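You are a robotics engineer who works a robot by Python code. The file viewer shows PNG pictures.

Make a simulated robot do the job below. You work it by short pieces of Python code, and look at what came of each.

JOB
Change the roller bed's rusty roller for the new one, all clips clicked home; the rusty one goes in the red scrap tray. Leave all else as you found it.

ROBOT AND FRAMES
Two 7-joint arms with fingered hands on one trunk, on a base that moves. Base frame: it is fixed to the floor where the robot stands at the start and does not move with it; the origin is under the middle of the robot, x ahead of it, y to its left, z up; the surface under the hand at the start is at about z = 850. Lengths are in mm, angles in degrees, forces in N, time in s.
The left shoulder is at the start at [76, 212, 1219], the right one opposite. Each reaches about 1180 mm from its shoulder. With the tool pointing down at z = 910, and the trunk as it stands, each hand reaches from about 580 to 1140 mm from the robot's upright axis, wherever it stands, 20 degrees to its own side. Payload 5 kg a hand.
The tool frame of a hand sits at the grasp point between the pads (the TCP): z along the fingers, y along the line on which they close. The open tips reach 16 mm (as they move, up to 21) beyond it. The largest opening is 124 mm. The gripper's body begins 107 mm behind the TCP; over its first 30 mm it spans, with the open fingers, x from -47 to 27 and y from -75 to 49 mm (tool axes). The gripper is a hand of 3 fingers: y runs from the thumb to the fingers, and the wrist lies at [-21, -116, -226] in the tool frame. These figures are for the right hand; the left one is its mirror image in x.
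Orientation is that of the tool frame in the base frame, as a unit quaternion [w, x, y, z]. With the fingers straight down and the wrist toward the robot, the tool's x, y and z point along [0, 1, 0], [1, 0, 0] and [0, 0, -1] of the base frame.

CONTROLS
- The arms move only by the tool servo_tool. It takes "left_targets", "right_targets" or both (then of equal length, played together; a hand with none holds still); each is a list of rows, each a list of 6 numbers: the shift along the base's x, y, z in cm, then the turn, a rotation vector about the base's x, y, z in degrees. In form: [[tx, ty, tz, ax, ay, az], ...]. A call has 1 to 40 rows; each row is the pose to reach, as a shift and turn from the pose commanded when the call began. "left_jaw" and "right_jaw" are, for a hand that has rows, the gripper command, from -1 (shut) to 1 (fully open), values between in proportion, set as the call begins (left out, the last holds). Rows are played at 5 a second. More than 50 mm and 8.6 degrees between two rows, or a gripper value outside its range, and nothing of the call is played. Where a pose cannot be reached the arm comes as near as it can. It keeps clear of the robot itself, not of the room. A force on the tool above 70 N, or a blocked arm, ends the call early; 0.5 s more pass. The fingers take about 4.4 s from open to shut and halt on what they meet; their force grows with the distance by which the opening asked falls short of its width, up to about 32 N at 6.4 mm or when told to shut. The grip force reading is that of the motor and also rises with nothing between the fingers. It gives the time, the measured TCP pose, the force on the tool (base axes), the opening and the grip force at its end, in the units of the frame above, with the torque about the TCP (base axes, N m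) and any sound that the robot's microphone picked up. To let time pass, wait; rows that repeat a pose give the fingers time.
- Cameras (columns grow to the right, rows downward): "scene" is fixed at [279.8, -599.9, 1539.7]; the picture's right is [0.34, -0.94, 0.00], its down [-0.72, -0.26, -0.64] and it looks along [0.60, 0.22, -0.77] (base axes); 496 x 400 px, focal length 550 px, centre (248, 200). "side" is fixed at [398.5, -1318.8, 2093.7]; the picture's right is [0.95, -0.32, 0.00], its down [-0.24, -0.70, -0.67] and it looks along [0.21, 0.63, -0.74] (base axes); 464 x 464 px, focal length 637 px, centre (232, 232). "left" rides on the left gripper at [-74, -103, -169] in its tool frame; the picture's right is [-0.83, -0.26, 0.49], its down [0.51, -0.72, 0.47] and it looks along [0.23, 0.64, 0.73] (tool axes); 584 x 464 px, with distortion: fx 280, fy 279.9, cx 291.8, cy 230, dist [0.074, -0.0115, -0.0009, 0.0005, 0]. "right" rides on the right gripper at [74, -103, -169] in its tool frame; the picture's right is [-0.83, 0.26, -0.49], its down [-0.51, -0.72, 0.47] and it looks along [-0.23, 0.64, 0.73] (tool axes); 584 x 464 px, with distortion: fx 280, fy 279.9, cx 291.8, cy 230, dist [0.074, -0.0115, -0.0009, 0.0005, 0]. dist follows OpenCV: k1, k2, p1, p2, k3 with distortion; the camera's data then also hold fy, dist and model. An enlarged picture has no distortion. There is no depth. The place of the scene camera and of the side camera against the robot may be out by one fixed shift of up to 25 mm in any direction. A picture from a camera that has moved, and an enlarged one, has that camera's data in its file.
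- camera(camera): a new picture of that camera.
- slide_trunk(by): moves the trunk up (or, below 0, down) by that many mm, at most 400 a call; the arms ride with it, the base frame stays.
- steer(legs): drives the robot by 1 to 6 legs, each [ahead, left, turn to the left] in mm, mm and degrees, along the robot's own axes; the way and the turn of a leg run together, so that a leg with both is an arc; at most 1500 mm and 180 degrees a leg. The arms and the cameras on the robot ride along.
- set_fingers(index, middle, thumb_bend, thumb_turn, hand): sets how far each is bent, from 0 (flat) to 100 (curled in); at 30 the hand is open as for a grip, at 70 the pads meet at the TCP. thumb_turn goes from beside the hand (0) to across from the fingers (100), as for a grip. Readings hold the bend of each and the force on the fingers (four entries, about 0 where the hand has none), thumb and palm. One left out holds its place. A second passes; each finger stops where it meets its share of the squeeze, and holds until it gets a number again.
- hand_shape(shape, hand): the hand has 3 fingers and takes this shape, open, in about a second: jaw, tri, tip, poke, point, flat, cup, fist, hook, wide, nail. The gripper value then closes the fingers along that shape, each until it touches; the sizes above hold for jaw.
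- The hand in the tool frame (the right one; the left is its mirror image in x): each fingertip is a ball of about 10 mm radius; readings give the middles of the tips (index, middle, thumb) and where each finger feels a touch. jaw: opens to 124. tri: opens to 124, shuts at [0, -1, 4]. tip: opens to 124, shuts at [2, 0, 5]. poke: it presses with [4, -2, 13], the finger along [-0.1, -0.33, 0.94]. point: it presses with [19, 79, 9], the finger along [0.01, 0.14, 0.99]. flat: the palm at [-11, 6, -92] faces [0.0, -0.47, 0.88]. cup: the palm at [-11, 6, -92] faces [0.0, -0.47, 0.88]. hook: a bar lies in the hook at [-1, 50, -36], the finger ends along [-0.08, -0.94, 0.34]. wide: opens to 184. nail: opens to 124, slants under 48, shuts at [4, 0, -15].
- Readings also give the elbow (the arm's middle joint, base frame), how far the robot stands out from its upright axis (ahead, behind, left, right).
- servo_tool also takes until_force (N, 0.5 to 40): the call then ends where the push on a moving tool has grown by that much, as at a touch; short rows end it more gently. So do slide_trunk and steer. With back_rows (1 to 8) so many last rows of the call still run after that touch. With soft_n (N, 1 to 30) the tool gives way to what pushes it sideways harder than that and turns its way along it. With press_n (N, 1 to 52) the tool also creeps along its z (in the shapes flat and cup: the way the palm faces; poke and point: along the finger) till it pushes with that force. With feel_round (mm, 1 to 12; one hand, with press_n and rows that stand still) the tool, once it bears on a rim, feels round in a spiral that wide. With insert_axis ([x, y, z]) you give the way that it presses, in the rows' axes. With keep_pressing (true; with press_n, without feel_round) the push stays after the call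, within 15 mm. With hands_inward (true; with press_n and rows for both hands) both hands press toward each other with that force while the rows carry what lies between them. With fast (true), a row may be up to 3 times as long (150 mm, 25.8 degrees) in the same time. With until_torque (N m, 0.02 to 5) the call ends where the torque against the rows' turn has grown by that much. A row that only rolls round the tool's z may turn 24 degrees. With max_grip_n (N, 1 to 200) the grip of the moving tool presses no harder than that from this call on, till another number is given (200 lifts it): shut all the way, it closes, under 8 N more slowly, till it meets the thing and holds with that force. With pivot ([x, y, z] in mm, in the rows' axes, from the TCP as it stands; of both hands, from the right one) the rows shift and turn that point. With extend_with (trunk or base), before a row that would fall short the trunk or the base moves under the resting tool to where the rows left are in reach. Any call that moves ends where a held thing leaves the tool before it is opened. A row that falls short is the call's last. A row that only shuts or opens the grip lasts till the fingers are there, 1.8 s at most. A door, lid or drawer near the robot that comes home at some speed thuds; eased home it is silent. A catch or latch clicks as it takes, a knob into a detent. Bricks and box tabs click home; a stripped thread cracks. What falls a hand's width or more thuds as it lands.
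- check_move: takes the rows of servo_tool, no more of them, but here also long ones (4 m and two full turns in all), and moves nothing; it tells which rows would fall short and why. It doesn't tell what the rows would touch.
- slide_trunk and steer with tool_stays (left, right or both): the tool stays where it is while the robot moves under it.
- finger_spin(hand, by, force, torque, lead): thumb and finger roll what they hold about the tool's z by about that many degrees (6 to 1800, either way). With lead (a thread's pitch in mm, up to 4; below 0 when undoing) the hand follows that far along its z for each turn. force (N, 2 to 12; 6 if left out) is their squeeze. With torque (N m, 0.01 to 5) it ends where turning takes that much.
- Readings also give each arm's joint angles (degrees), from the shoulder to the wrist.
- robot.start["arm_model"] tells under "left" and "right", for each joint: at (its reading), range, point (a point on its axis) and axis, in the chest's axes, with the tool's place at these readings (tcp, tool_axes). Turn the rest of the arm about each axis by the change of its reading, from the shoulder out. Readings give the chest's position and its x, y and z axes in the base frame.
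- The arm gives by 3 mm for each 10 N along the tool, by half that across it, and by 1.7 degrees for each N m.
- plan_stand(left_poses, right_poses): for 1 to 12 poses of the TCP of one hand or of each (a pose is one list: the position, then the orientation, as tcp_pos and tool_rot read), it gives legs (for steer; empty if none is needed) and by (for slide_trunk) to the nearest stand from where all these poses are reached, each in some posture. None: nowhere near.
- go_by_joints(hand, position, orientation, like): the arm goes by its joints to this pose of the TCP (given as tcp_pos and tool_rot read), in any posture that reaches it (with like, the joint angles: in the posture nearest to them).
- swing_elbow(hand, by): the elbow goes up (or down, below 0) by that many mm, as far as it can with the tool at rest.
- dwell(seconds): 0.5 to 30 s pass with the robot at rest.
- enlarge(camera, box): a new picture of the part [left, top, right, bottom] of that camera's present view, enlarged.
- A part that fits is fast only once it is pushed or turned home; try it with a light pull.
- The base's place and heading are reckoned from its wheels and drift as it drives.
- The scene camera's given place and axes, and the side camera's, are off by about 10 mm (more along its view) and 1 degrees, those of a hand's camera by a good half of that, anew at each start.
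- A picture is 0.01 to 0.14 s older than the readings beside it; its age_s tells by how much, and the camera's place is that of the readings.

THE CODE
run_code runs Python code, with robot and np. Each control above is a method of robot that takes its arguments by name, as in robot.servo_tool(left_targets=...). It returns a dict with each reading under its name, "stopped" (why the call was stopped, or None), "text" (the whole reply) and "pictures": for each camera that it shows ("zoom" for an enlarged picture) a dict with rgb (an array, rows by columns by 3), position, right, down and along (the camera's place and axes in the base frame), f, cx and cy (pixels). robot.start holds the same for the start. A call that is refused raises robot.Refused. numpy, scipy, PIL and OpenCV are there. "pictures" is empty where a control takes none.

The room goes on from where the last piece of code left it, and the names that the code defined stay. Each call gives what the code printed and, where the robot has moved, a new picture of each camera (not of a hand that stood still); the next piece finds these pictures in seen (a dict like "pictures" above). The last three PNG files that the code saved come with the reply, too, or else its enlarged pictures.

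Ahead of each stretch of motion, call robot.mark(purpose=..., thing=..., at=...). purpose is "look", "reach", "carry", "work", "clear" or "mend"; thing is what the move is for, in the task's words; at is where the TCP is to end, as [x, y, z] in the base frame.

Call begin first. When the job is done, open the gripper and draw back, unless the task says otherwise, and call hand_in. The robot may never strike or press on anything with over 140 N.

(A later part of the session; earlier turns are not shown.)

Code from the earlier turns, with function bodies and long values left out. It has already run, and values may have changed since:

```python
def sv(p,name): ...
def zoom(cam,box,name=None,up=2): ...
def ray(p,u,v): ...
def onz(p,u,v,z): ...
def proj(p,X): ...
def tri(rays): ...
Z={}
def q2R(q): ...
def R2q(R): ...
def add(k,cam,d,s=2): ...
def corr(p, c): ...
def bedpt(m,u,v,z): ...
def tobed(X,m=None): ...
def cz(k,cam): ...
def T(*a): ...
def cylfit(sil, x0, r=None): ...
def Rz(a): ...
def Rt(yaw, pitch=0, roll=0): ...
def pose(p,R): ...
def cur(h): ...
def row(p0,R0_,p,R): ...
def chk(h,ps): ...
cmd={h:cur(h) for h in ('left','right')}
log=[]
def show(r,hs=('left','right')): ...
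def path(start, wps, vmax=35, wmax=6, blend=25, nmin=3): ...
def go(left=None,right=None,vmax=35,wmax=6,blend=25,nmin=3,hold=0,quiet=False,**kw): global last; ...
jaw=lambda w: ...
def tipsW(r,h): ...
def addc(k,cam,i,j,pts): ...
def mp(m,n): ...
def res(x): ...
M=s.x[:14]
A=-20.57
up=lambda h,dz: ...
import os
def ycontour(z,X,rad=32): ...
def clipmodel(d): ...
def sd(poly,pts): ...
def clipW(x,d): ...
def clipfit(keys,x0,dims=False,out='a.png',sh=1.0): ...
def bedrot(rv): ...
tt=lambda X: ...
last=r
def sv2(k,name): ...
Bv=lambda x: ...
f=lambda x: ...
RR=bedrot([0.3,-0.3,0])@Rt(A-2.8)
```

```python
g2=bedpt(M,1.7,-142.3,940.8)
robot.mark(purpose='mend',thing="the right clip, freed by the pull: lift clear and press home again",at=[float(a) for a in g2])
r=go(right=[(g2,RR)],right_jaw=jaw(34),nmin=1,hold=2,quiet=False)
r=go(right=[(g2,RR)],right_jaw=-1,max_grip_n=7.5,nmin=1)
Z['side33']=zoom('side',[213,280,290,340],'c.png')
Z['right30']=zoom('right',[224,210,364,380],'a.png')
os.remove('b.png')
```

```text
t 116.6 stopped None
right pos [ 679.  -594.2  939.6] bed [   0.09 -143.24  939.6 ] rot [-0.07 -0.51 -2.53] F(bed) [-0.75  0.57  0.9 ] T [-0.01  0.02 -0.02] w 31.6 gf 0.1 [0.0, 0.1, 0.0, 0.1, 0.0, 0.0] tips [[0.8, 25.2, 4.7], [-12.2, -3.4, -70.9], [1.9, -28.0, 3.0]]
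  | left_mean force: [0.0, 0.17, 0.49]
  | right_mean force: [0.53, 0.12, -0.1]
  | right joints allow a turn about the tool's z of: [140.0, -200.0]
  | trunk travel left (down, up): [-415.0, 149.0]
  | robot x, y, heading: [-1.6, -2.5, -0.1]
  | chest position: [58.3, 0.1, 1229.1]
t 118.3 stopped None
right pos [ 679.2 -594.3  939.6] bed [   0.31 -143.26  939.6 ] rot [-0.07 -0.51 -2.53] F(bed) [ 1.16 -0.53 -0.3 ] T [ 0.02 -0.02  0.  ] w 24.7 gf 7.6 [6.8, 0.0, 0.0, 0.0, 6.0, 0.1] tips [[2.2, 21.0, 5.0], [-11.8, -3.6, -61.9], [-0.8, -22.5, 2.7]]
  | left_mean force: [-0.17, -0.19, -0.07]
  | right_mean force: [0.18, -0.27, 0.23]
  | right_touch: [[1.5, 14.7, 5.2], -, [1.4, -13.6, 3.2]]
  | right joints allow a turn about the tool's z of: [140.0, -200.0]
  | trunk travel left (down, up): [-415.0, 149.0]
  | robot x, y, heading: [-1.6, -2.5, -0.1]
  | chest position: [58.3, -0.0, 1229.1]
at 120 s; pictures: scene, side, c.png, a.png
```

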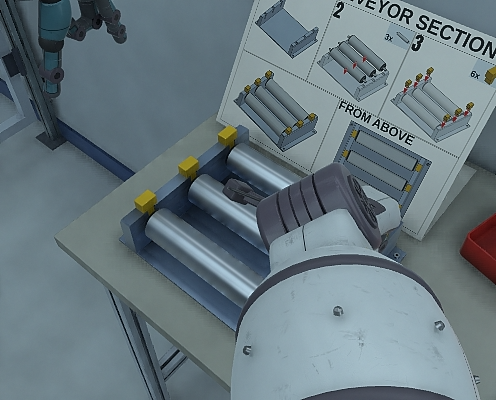

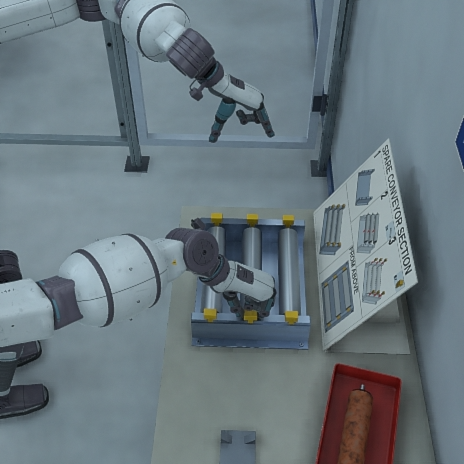

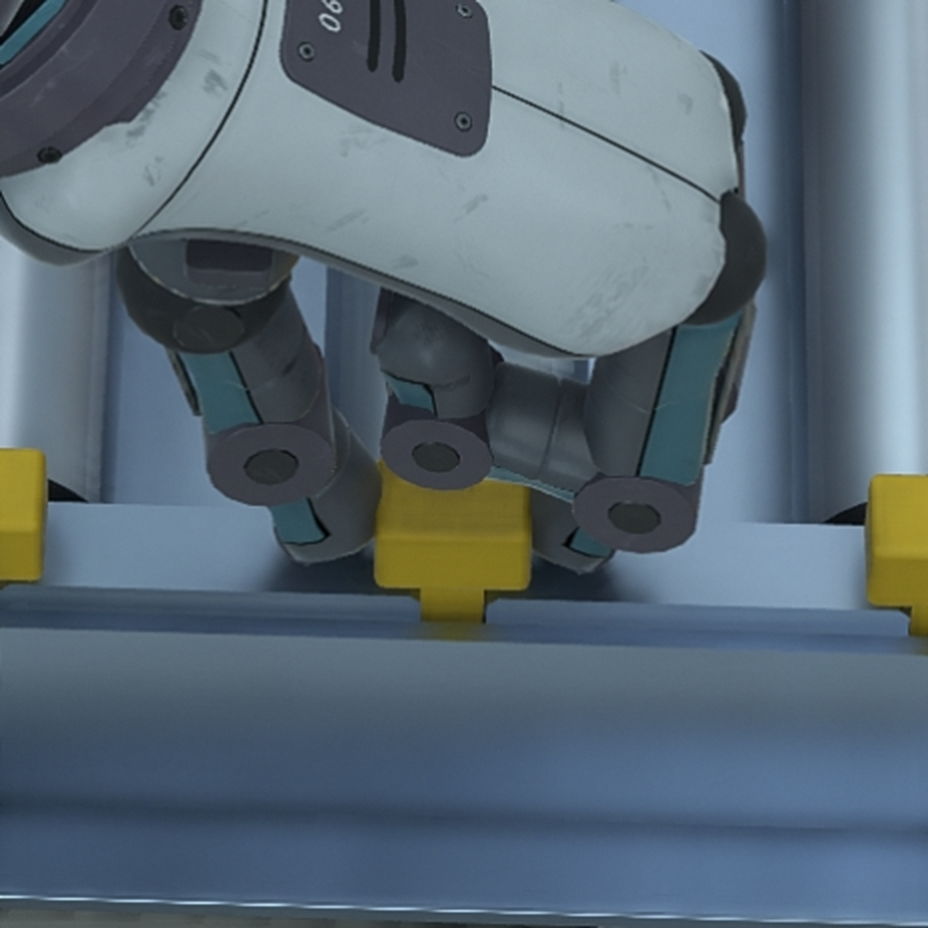

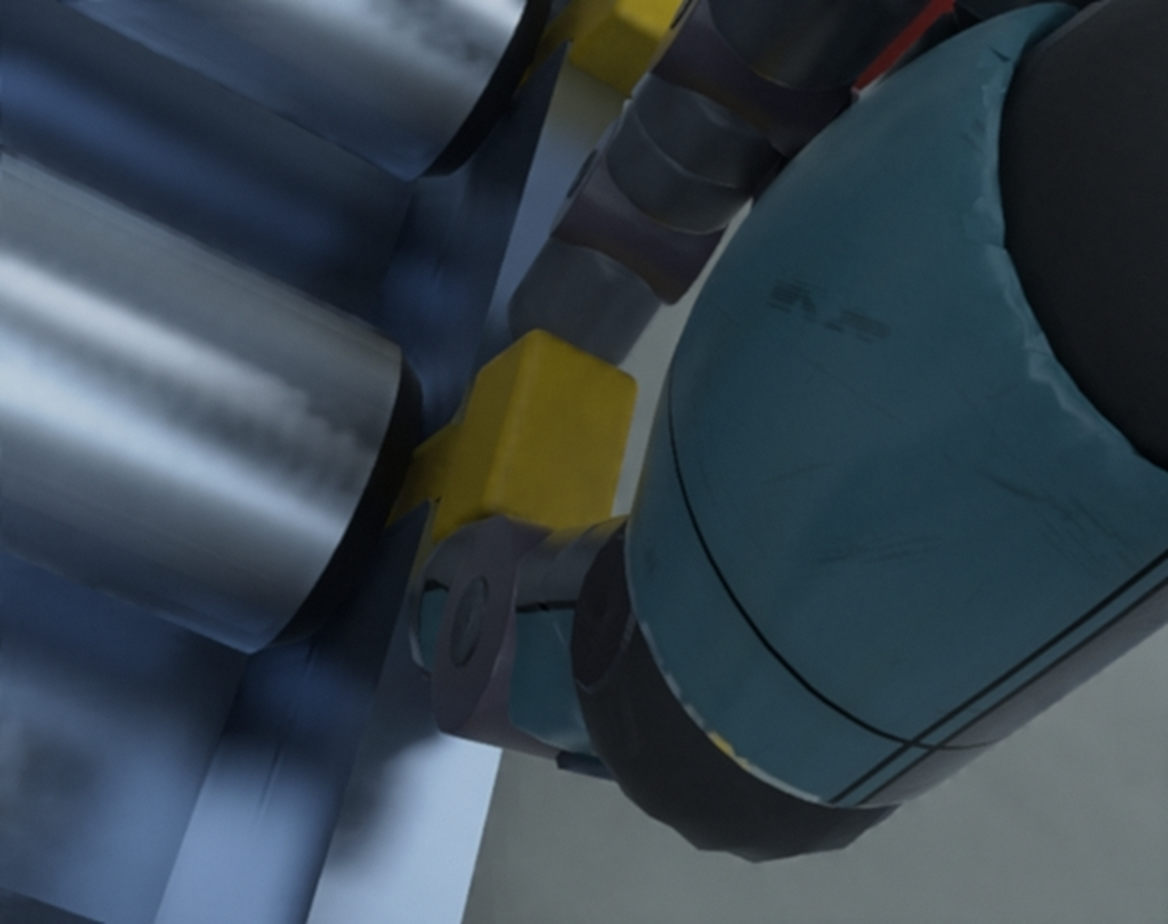

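```python
g3=bedpt(M,2.2,-142.3,940.8)
r=go(right=[(g3+[0,0,19],RR)],vmax=6)
Z['side34']=zoom('side',[213,280,290,340],'c.png')
robot.mark(purpose='work',thing="press the right clip home",at=[float(a) for a in g3-[0,0,1.5]])
r=go(right=[(g3+[0,0,0.5],RR)],vmax=4,until_force=4)
if r['stopped'] is None:
    r=go(right=[(g3-[0,0,5.5],RR)],vmax=1.2,until_force=14,max_grip_n=11)
Z['right31']=zoom('right',[224,210,364,380],'a.png')
Z['side35']=zoom('side',[213,280,290,340],'b.png')
```

```text
t 123.7 stopped None
right pos [ 681.  -593.9  959.2] bed [   1.85 -142.26  959.2 ] rot [-0.07 -0.51 -2.53] F(bed) [-0.41 -0.9  -0.2 ] T [-0.01 -0.03  0.01] w 24.6 gf 7.4 [6.5, 0.0, 0.1, 0.0, 6.6, 0.1] tips [[2.2, 21.0, 5.0], [-12.0, -3.1, -71.0], [-0.8, -22.5, 2.7]]
  | right_touch: [[0.5, 13.3, 5.3], -, [1.4, -15.3, 3.0]]
  | right joints allow a turn about the tool's z of: [140.0, -200.0]
  | trunk travel left (down, up): [-415.0, 149.0]
  | robot x, y, heading: [-1.6, -2.5, -0.1]
  | chest position: [58.3, 0.2, 1229.1]
t 126.5 stopped None
right pos [ 681.1 -592.9  940.2] bed [   1.59 -141.28  940.2 ] rot [-0.07 -0.51 -2.53] F(bed) [ 0.22 -0.02  0.1 ] T [-0.03 -0.02 -0.02] w 24.8 gf 7.9 [6.7, 0.0, 0.1, 0.0, 6.7, 0.0] tips [[2.2, 21.0, 5.0], [-12.0, -3.1, -71.0], [1.4, -23.3, 3.6]]
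  | right_touch: [[2.1, 13.9, 4.8], -, [1.9, -14.7, 3.4]]
  | right joints allow a turn about the tool's z of: [140.0, -200.0]
  | trunk travel left (down, up): [-415.0, 149.0]
  | robot x, y, heading: [-1.6, -2.5, -0.1]
  | chest position: [58.2, -0.0, 1229.1]
t 128.6 stopped None
right pos [ 680.3 -593.7  938.1] bed [   1.13 -142.31  938.1 ] rot [-0.04 -0.67 -2.69] F(bed) [-0.49 -1.25  8.4 ] T [ 0.   -0.01 -0.01] w 24.1 gf 11.6 [13.7, 0.0, 0.1, 0.0, 12.2, 0.0] tips [[2.7, 19.4, 4.9], [-12.0, -3.1, -71.0], [-0.2, -22.8, 3.3]]
  | right_touch: [[1.7, 15.5, 7.1], -, [0.9, -16.0, 3.8]]
  | right joints allow a turn about the tool's z of: [140.0, -200.0]
  | trunk travel left (down, up): [-415.0, 149.0]
  | robot x, y, heading: [-1.6, -2.5, -0.1]
  | chest position: [58.0, -0.1, 1228.4]
  | heard: snap
at 131 s; pictures: scene, side, c.png, a.png, b.png
```

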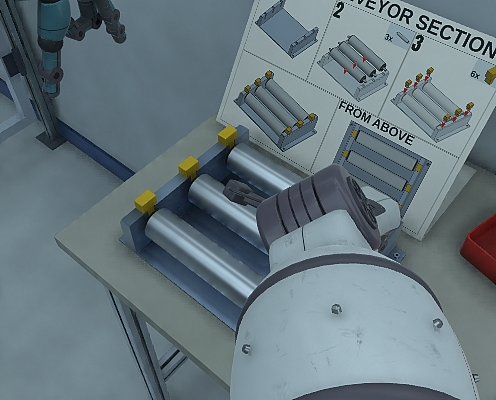

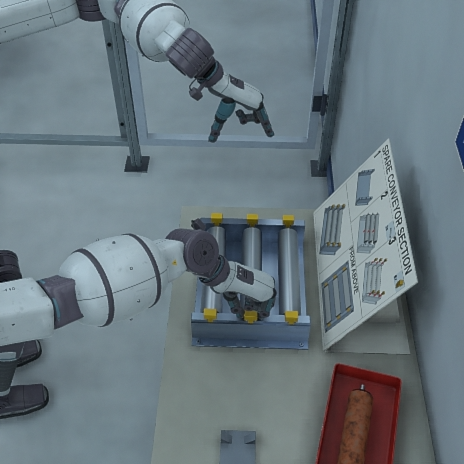

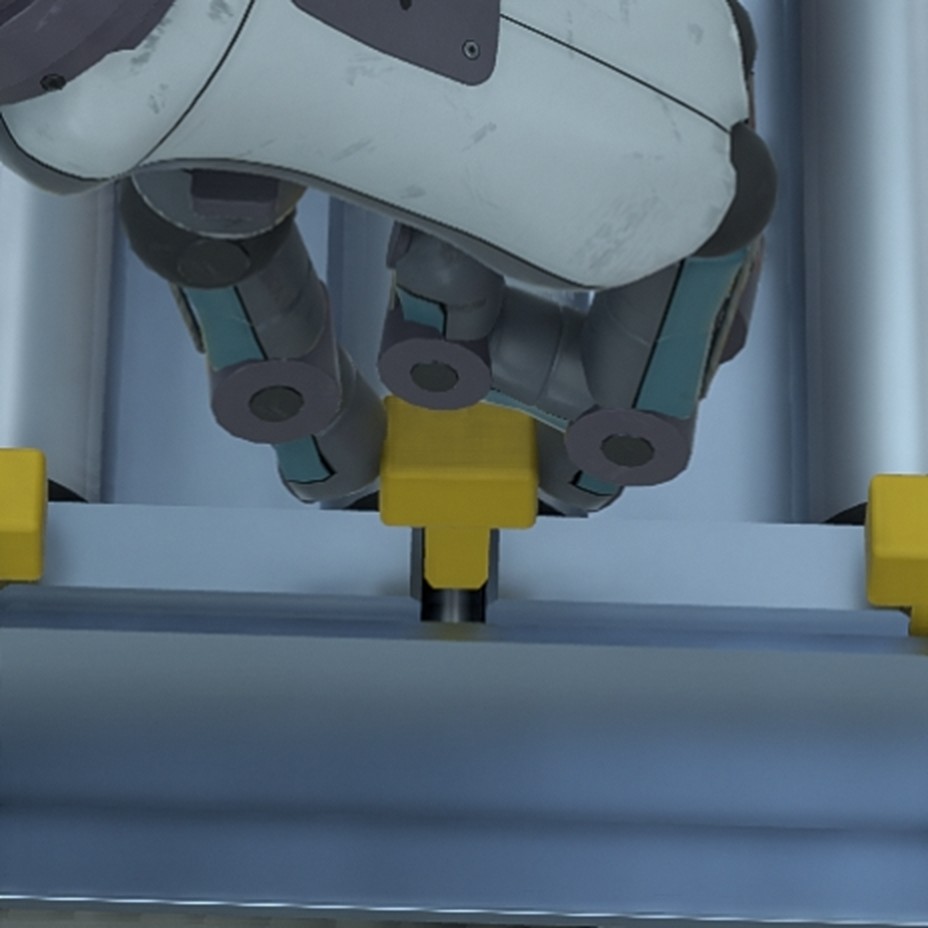

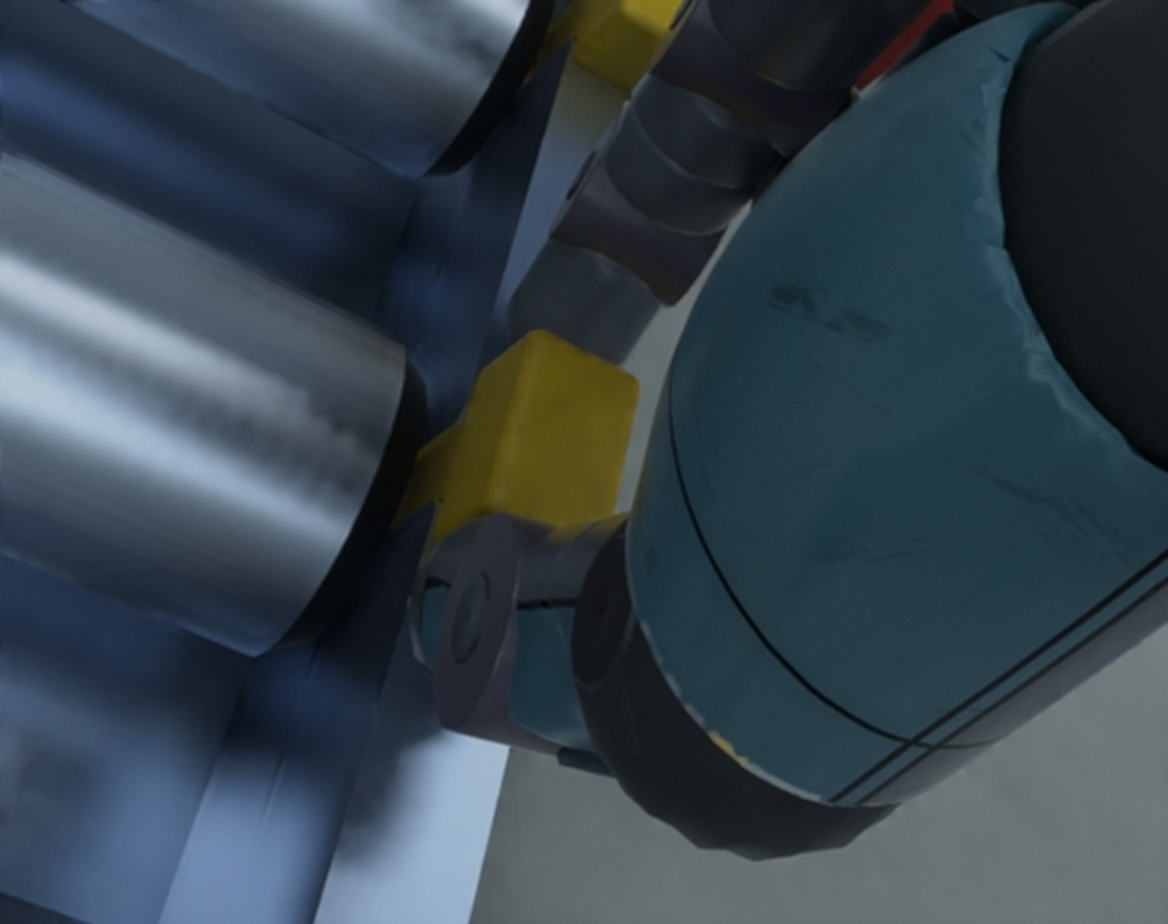

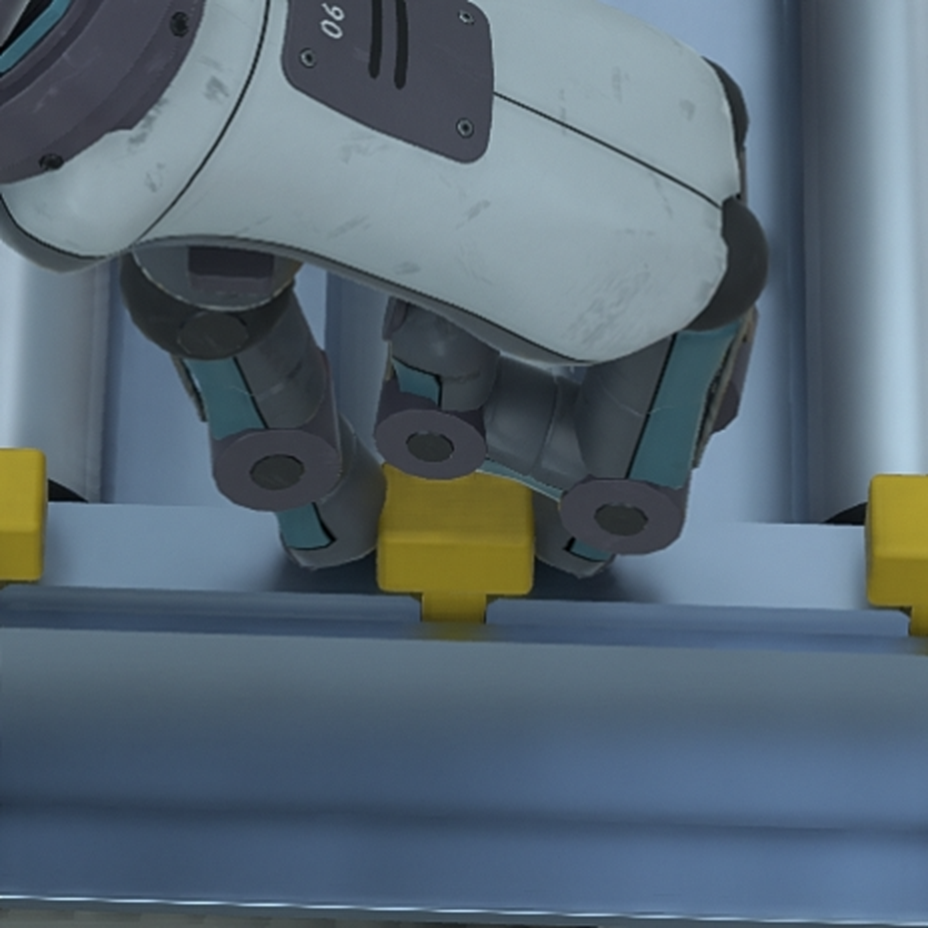

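```python
robot.mark(purpose='work',thing="try the right clip with a light pull",at=[float(a) for a in bedpt(M,2.2,-142.4,940.2)])
r=go(right=[(bedpt(M,2.2,-142.4,940.2),RR)],vmax=1.5,hold=3,max_grip_n=7)
for f in ('a.png','b.png','c.png'): os.remove(f)
```

```text
t 133.7 stopped None
right pos [ 681.3 -594.7  938.5] bed [   2.41 -142.9   938.5 ] rot [-0.17 -0.44 -2.59] F(bed) [0.75 0.28 0.2 ] T [-0.01  0.01  0.  ] w 22.5 gf 7.0 [7.1, 0.1, 0.1, 0.1, 6.7, 0.0] tips [[2.7, 19.4, 4.9], [-12.0, -3.1, -71.0], [1.3, -22.5, 2.2]]
  | left_mean force: [0.07, -0.17, -0.29]
  | right_mean force: [0.39, -0.55, 0.43]
  | right_touch: [[0.0, 13.9, 5.0], -, [0.9, -15.0, 3.3]]
  | right joints allow a turn about the tool's z of: [140.0, -200.0]
  | trunk travel left (down, up): [-415.0, 149.0]
  | robot x, y, heading: [-1.6, -2.5, -0.1]
  | chest position: [59.2, -0.5, 1228.6]
at 134 s; pictures: scene, side
```

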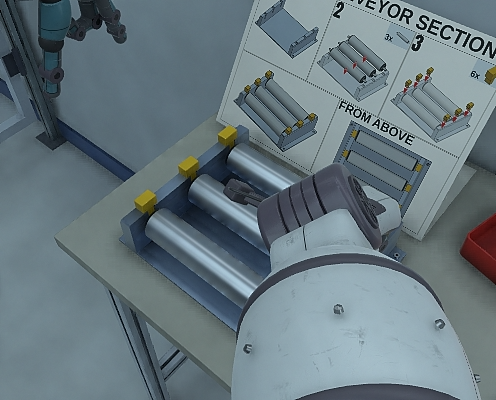

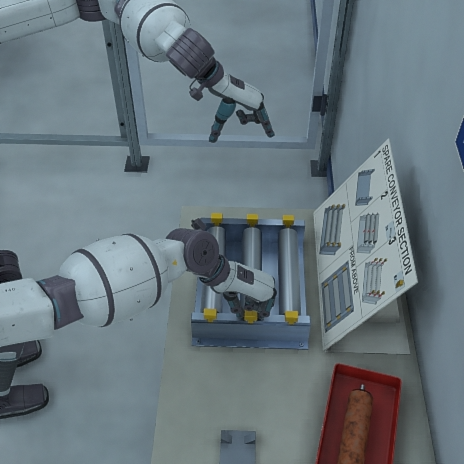

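```python
r=go(right=[(bedpt(M,2.2,-142.4,941.5),RR)],vmax=1.0,nmin=2,hold=3)
Z['side36']=zoom('side',[213,280,290,340],'b.png')
```

```text
t 137.2 stopped None
right pos [ 681.5 -594.6  938.9] bed [   2.57 -142.73  938.9 ] rot [-0.17 -0.44 -2.59] F(bed) [-0.68 -0.47 -2.8 ] T [-0.01 -0.03  0.05] w 22.5 gf 7.1 [6.1, 0.1, 0.0, 0.0, 6.5, 0.1] tips [[2.7, 19.4, 4.9], [-12.0, -3.1, -71.0], [1.3, -22.5, 2.2]]
  | left_mean force: [-0.01, 0.01, -0.17]
  | right_mean force: [-0.69, -0.96, -2.98]
  | right_touch: [[1.1, 12.3, 5.1], -, [1.6, -15.3, 2.8]]
  | right joints allow a turn about the tool's z of: [140.0, -200.0]
  | trunk travel left (down, up): [-415.0, 149.0]
  | robot x, y, heading: [-1.6, -2.5, -0.1]
  | chest position: [59.3, -0.8, 1228.6]
at 138 s; pictures: scene, side, b.png
```

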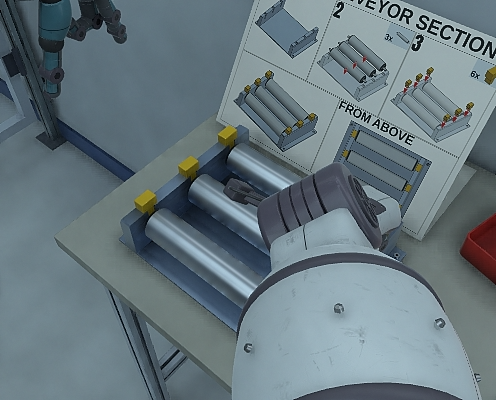

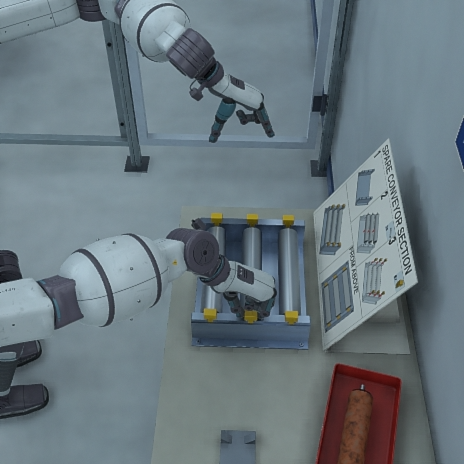

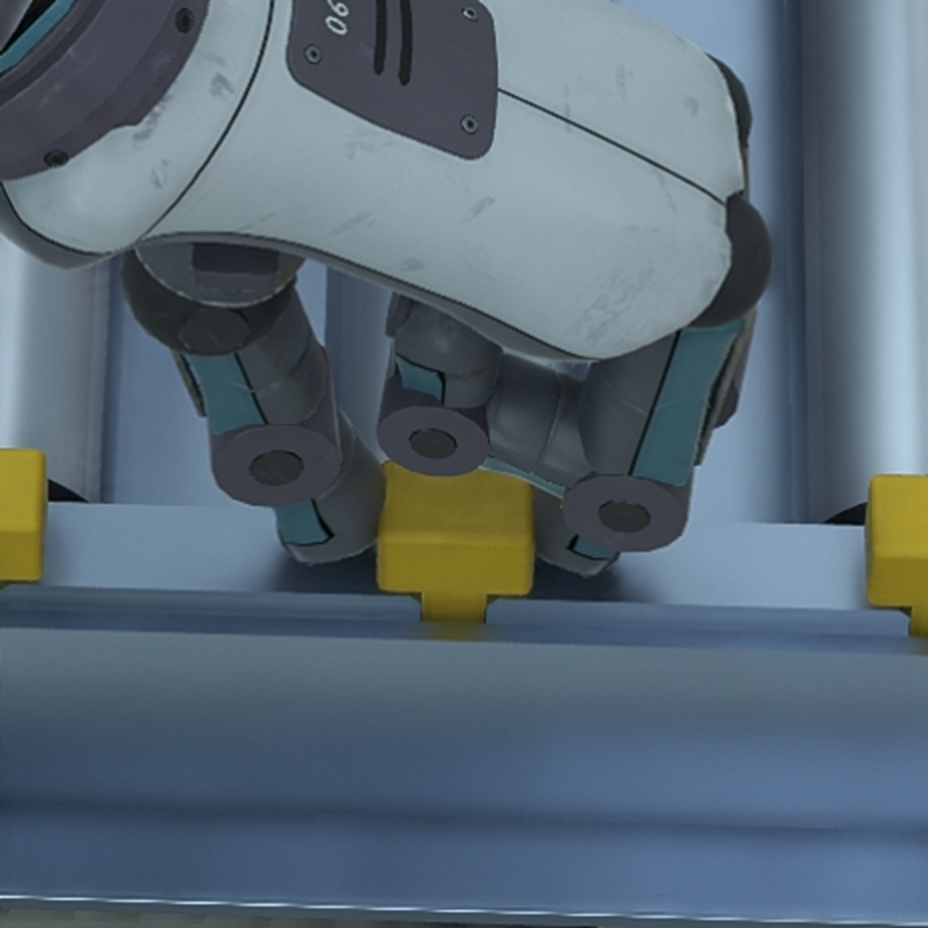

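```python
end=bedpt(M,-150,-290,1045)
robot.mark(purpose='clear',thing="the right clip and the roller bed",at=[float(a) for a in end])
r=go(right=[cmd['right']],right_jaw=jaw(46),nmin=1)
r=go(right=[up('right',60),(end,Rt(A))],right_jaw=1,vmax=22)
Z['sideF']=zoom('side',[180,205,325,355],'a.png')
Z['scF1']=zoom('scene',[105,115,255,265],'b.png')
Z['scF2']=zoom('scene',[260,200,420,390],'c.png')
print([ (x['t'],l) for x in log for l in x['text'].split('\n') if 'heard' in l])
for k0,k1,c in (('side1','sideF','side'),('sc1','scF1','scene'),('sc2','scF2','scene')):
    for j in (1,-1):
        for i in (-1,0,1):
            X=mp(M,('c',i,j)); uv=proj(cz(k0,c),X)[0]
            if 0<uv[0]<Z[k0]['rgb'].shape[1] and 0<uv[1]<Z[k0]['rgb'].shape[0]:
                try:
                    a=ycontour(cz(k0,c),X);b=ycontour(cz(k1,c),X); print(k1,i,j,b.min(0)-a.min(0),b.max(0)-a.max(0))
                except Exception as e: print(k1,i,j,'hidden')
```

```text
t 141.1 stopped None
right pos [ 680.5 -595.   939.8] bed [   1.77 -143.46  939.8 ] rot [-0.17 -0.44 -2.59] F(bed) [ 0.54 -0.87 -0.3 ] T [-0.01 -0.   -0.04] w 45.4 gf 0.0 [0.1, 0.0, 0.1, 0.0, 0.0, 0.0] tips [[1.5, 33.0, 4.5], [-13.7, -4.2, -57.5], [0.4, -33.3, 4.1]]
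  | left_mean force: [-0.09, -0.08, -0.03]
  | right_mean force: [-0.22, -0.12, -0.89]
  | right joints allow a turn about the tool's z of: [140.0, -200.0]
  | trunk travel left (down, up): [-415.0, 149.0]
  | robot x, y, heading: [-1.6, -2.5, -0.1]
  | chest position: [59.2, -0.5, 1228.6]
t 144.9 stopped None
right pos [ 487.3 -677.5 1043.7] bed [-150.07 -288.64 1043.7 ] rot [-0.2  -0.28 -0.21] F(bed) [-0.5  -0.08  0.  ] T [-0.    0.03 -0.02] w 116.5 gf 0.1 [0.1, 0.1, 0.0, 0.0, 0.1, 0.0] tips [[-0.1, 65.4, 4.6], [-13.7, -4.2, -57.5], [0.7, -72.1, 2.5]]
  | right joints allow a turn about the tool's z of: [70.0, -190.0]
  | trunk travel left (down, up): [-415.0, 149.0]
  | robot x, y, heading: [-1.6, -2.5, -0.1]
  | chest position: [58.0, 0.9, 1228.7]
[(8.8, 'heard: pop'), (10.3, 'heard: pop'), (78.2, 'heard: snap'), (106.9, 'heard: snap'), (111.5, 'heard: pop'), (128.6, 'heard: snap')]
sideF -1 1 [0. 0.] [0. 0.]
sideF 0 1 [ 0.   -0.25] [ 0.25 -0.25]
sideF 1 1 [0. 0.] [0. 0.]
sideF -1 -1 [0.   0.25] [0. 0.]
sideF 0 -1 [0.75 1.75] [-0.25  0.  ]
sideF 1 -1 [0.25 0.  ] [0. 0.]
scF1 -1 1 [0. 0.] [0. 0.]
scF1 0 1 [-0.25  0.  ] [0.25 0.5 ]
scF1 1 1 [0.   0.25] [0. 0.]
scF2 -1 -1 [0.   1.25] [-0.25  0.  ]
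scF2 0 -1 [0.25 0.  ] [0.   0.25]
scF2 1 -1 [0. 0.] [0. 0.]
at 148 s; pictures: scene, right, side, a.png, b.png, c.png
```

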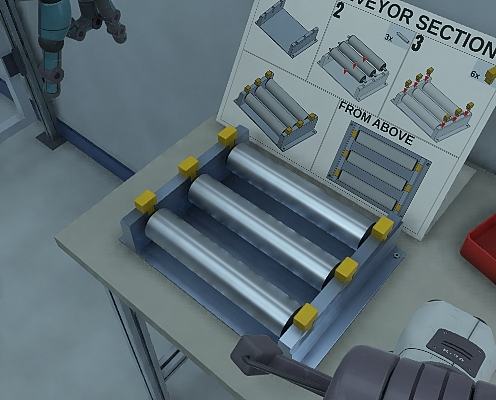

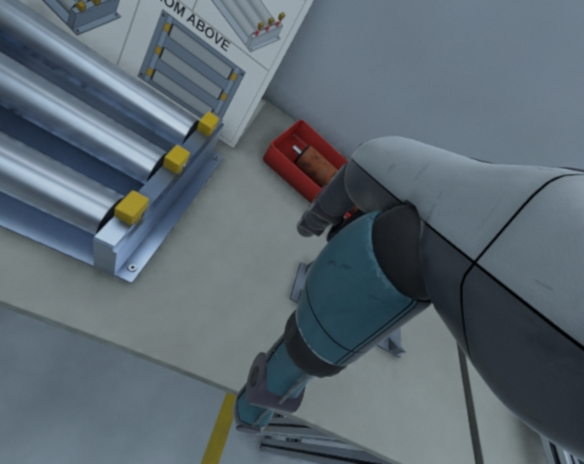

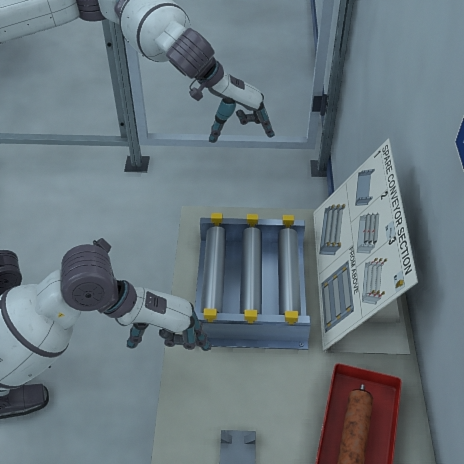

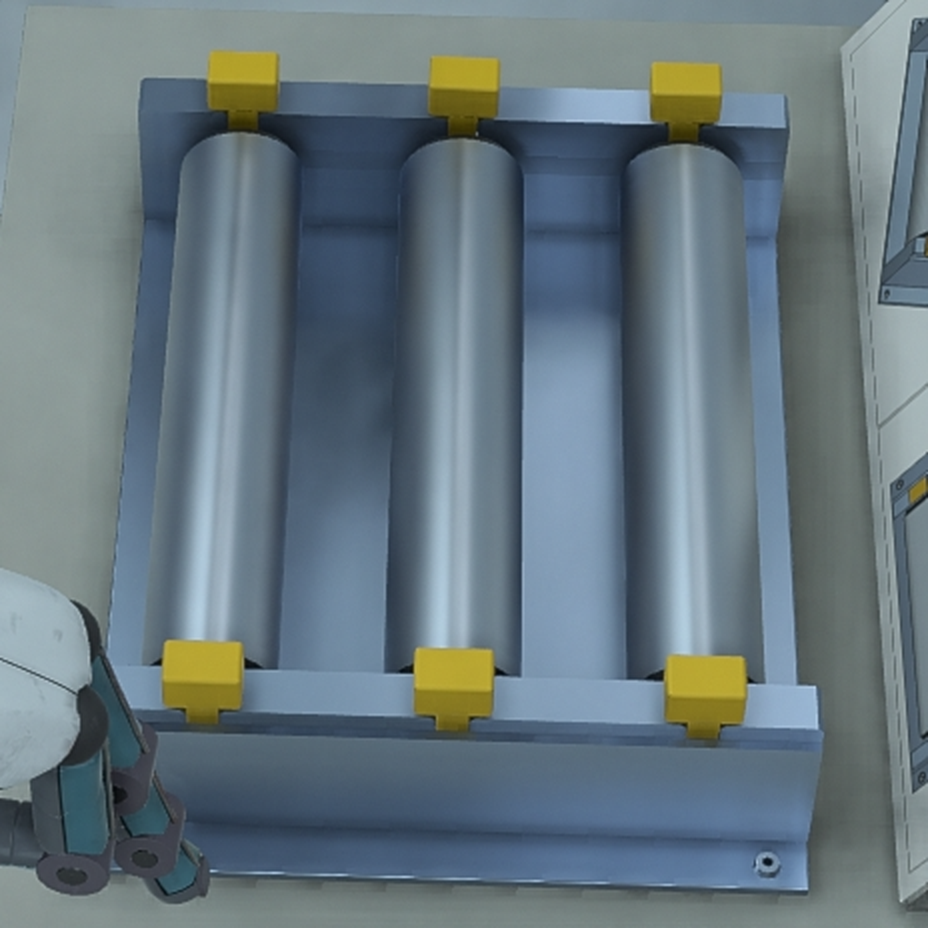

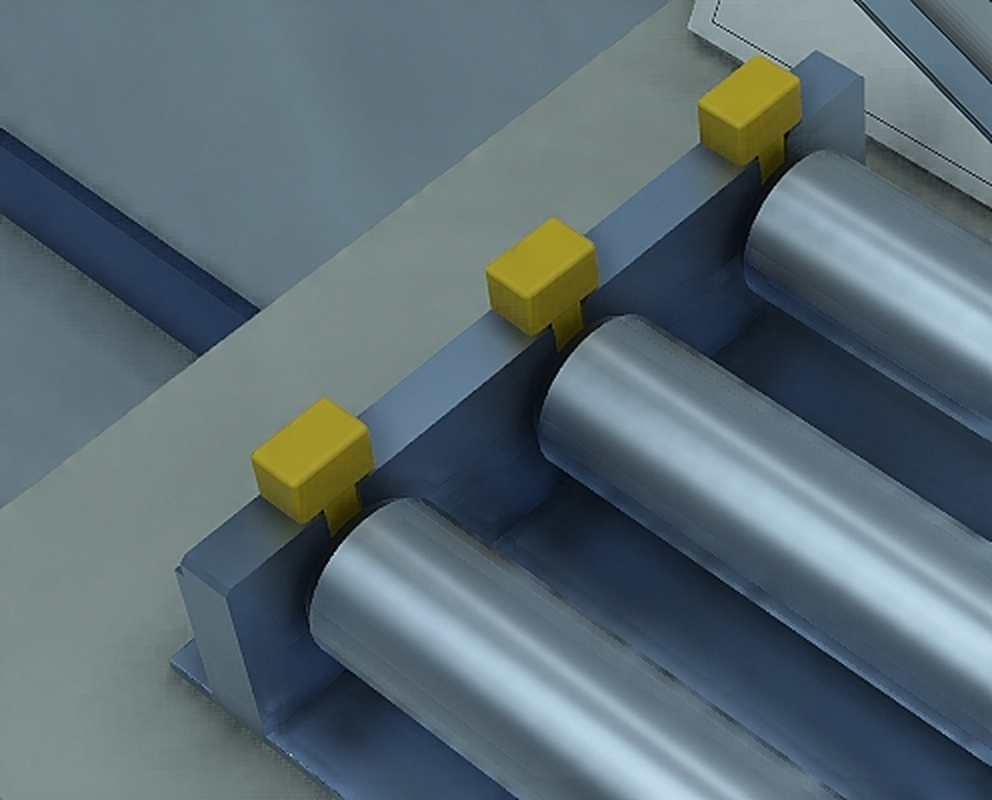

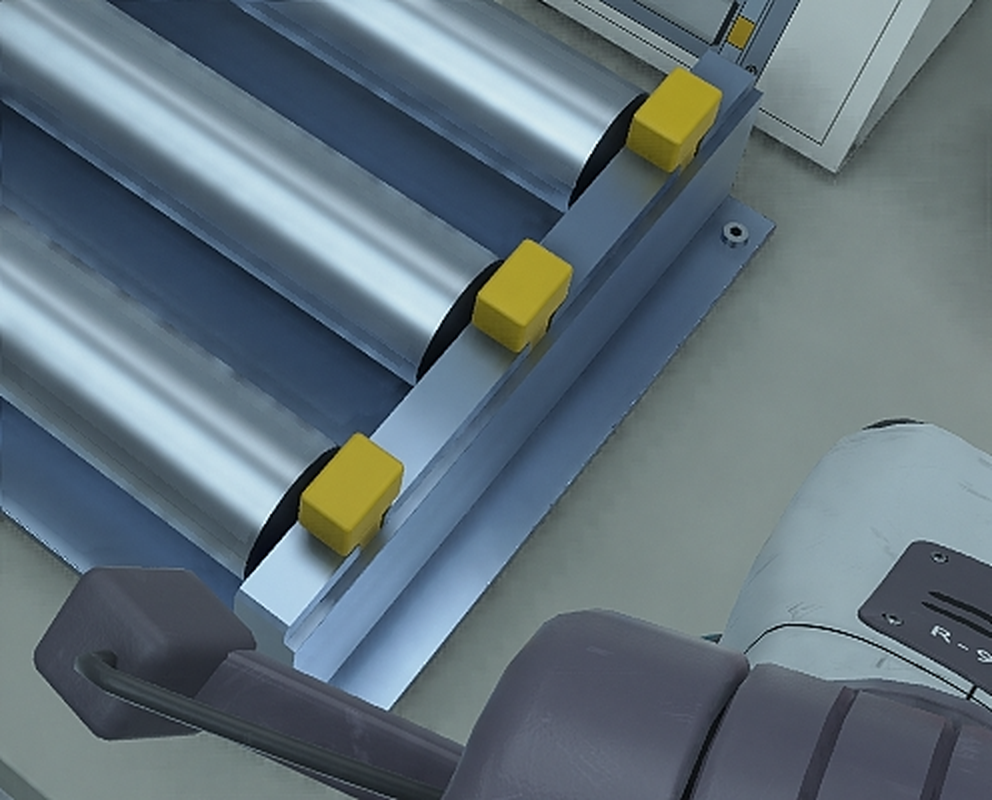

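Request:
hand_in()

```text
Handed in.
```

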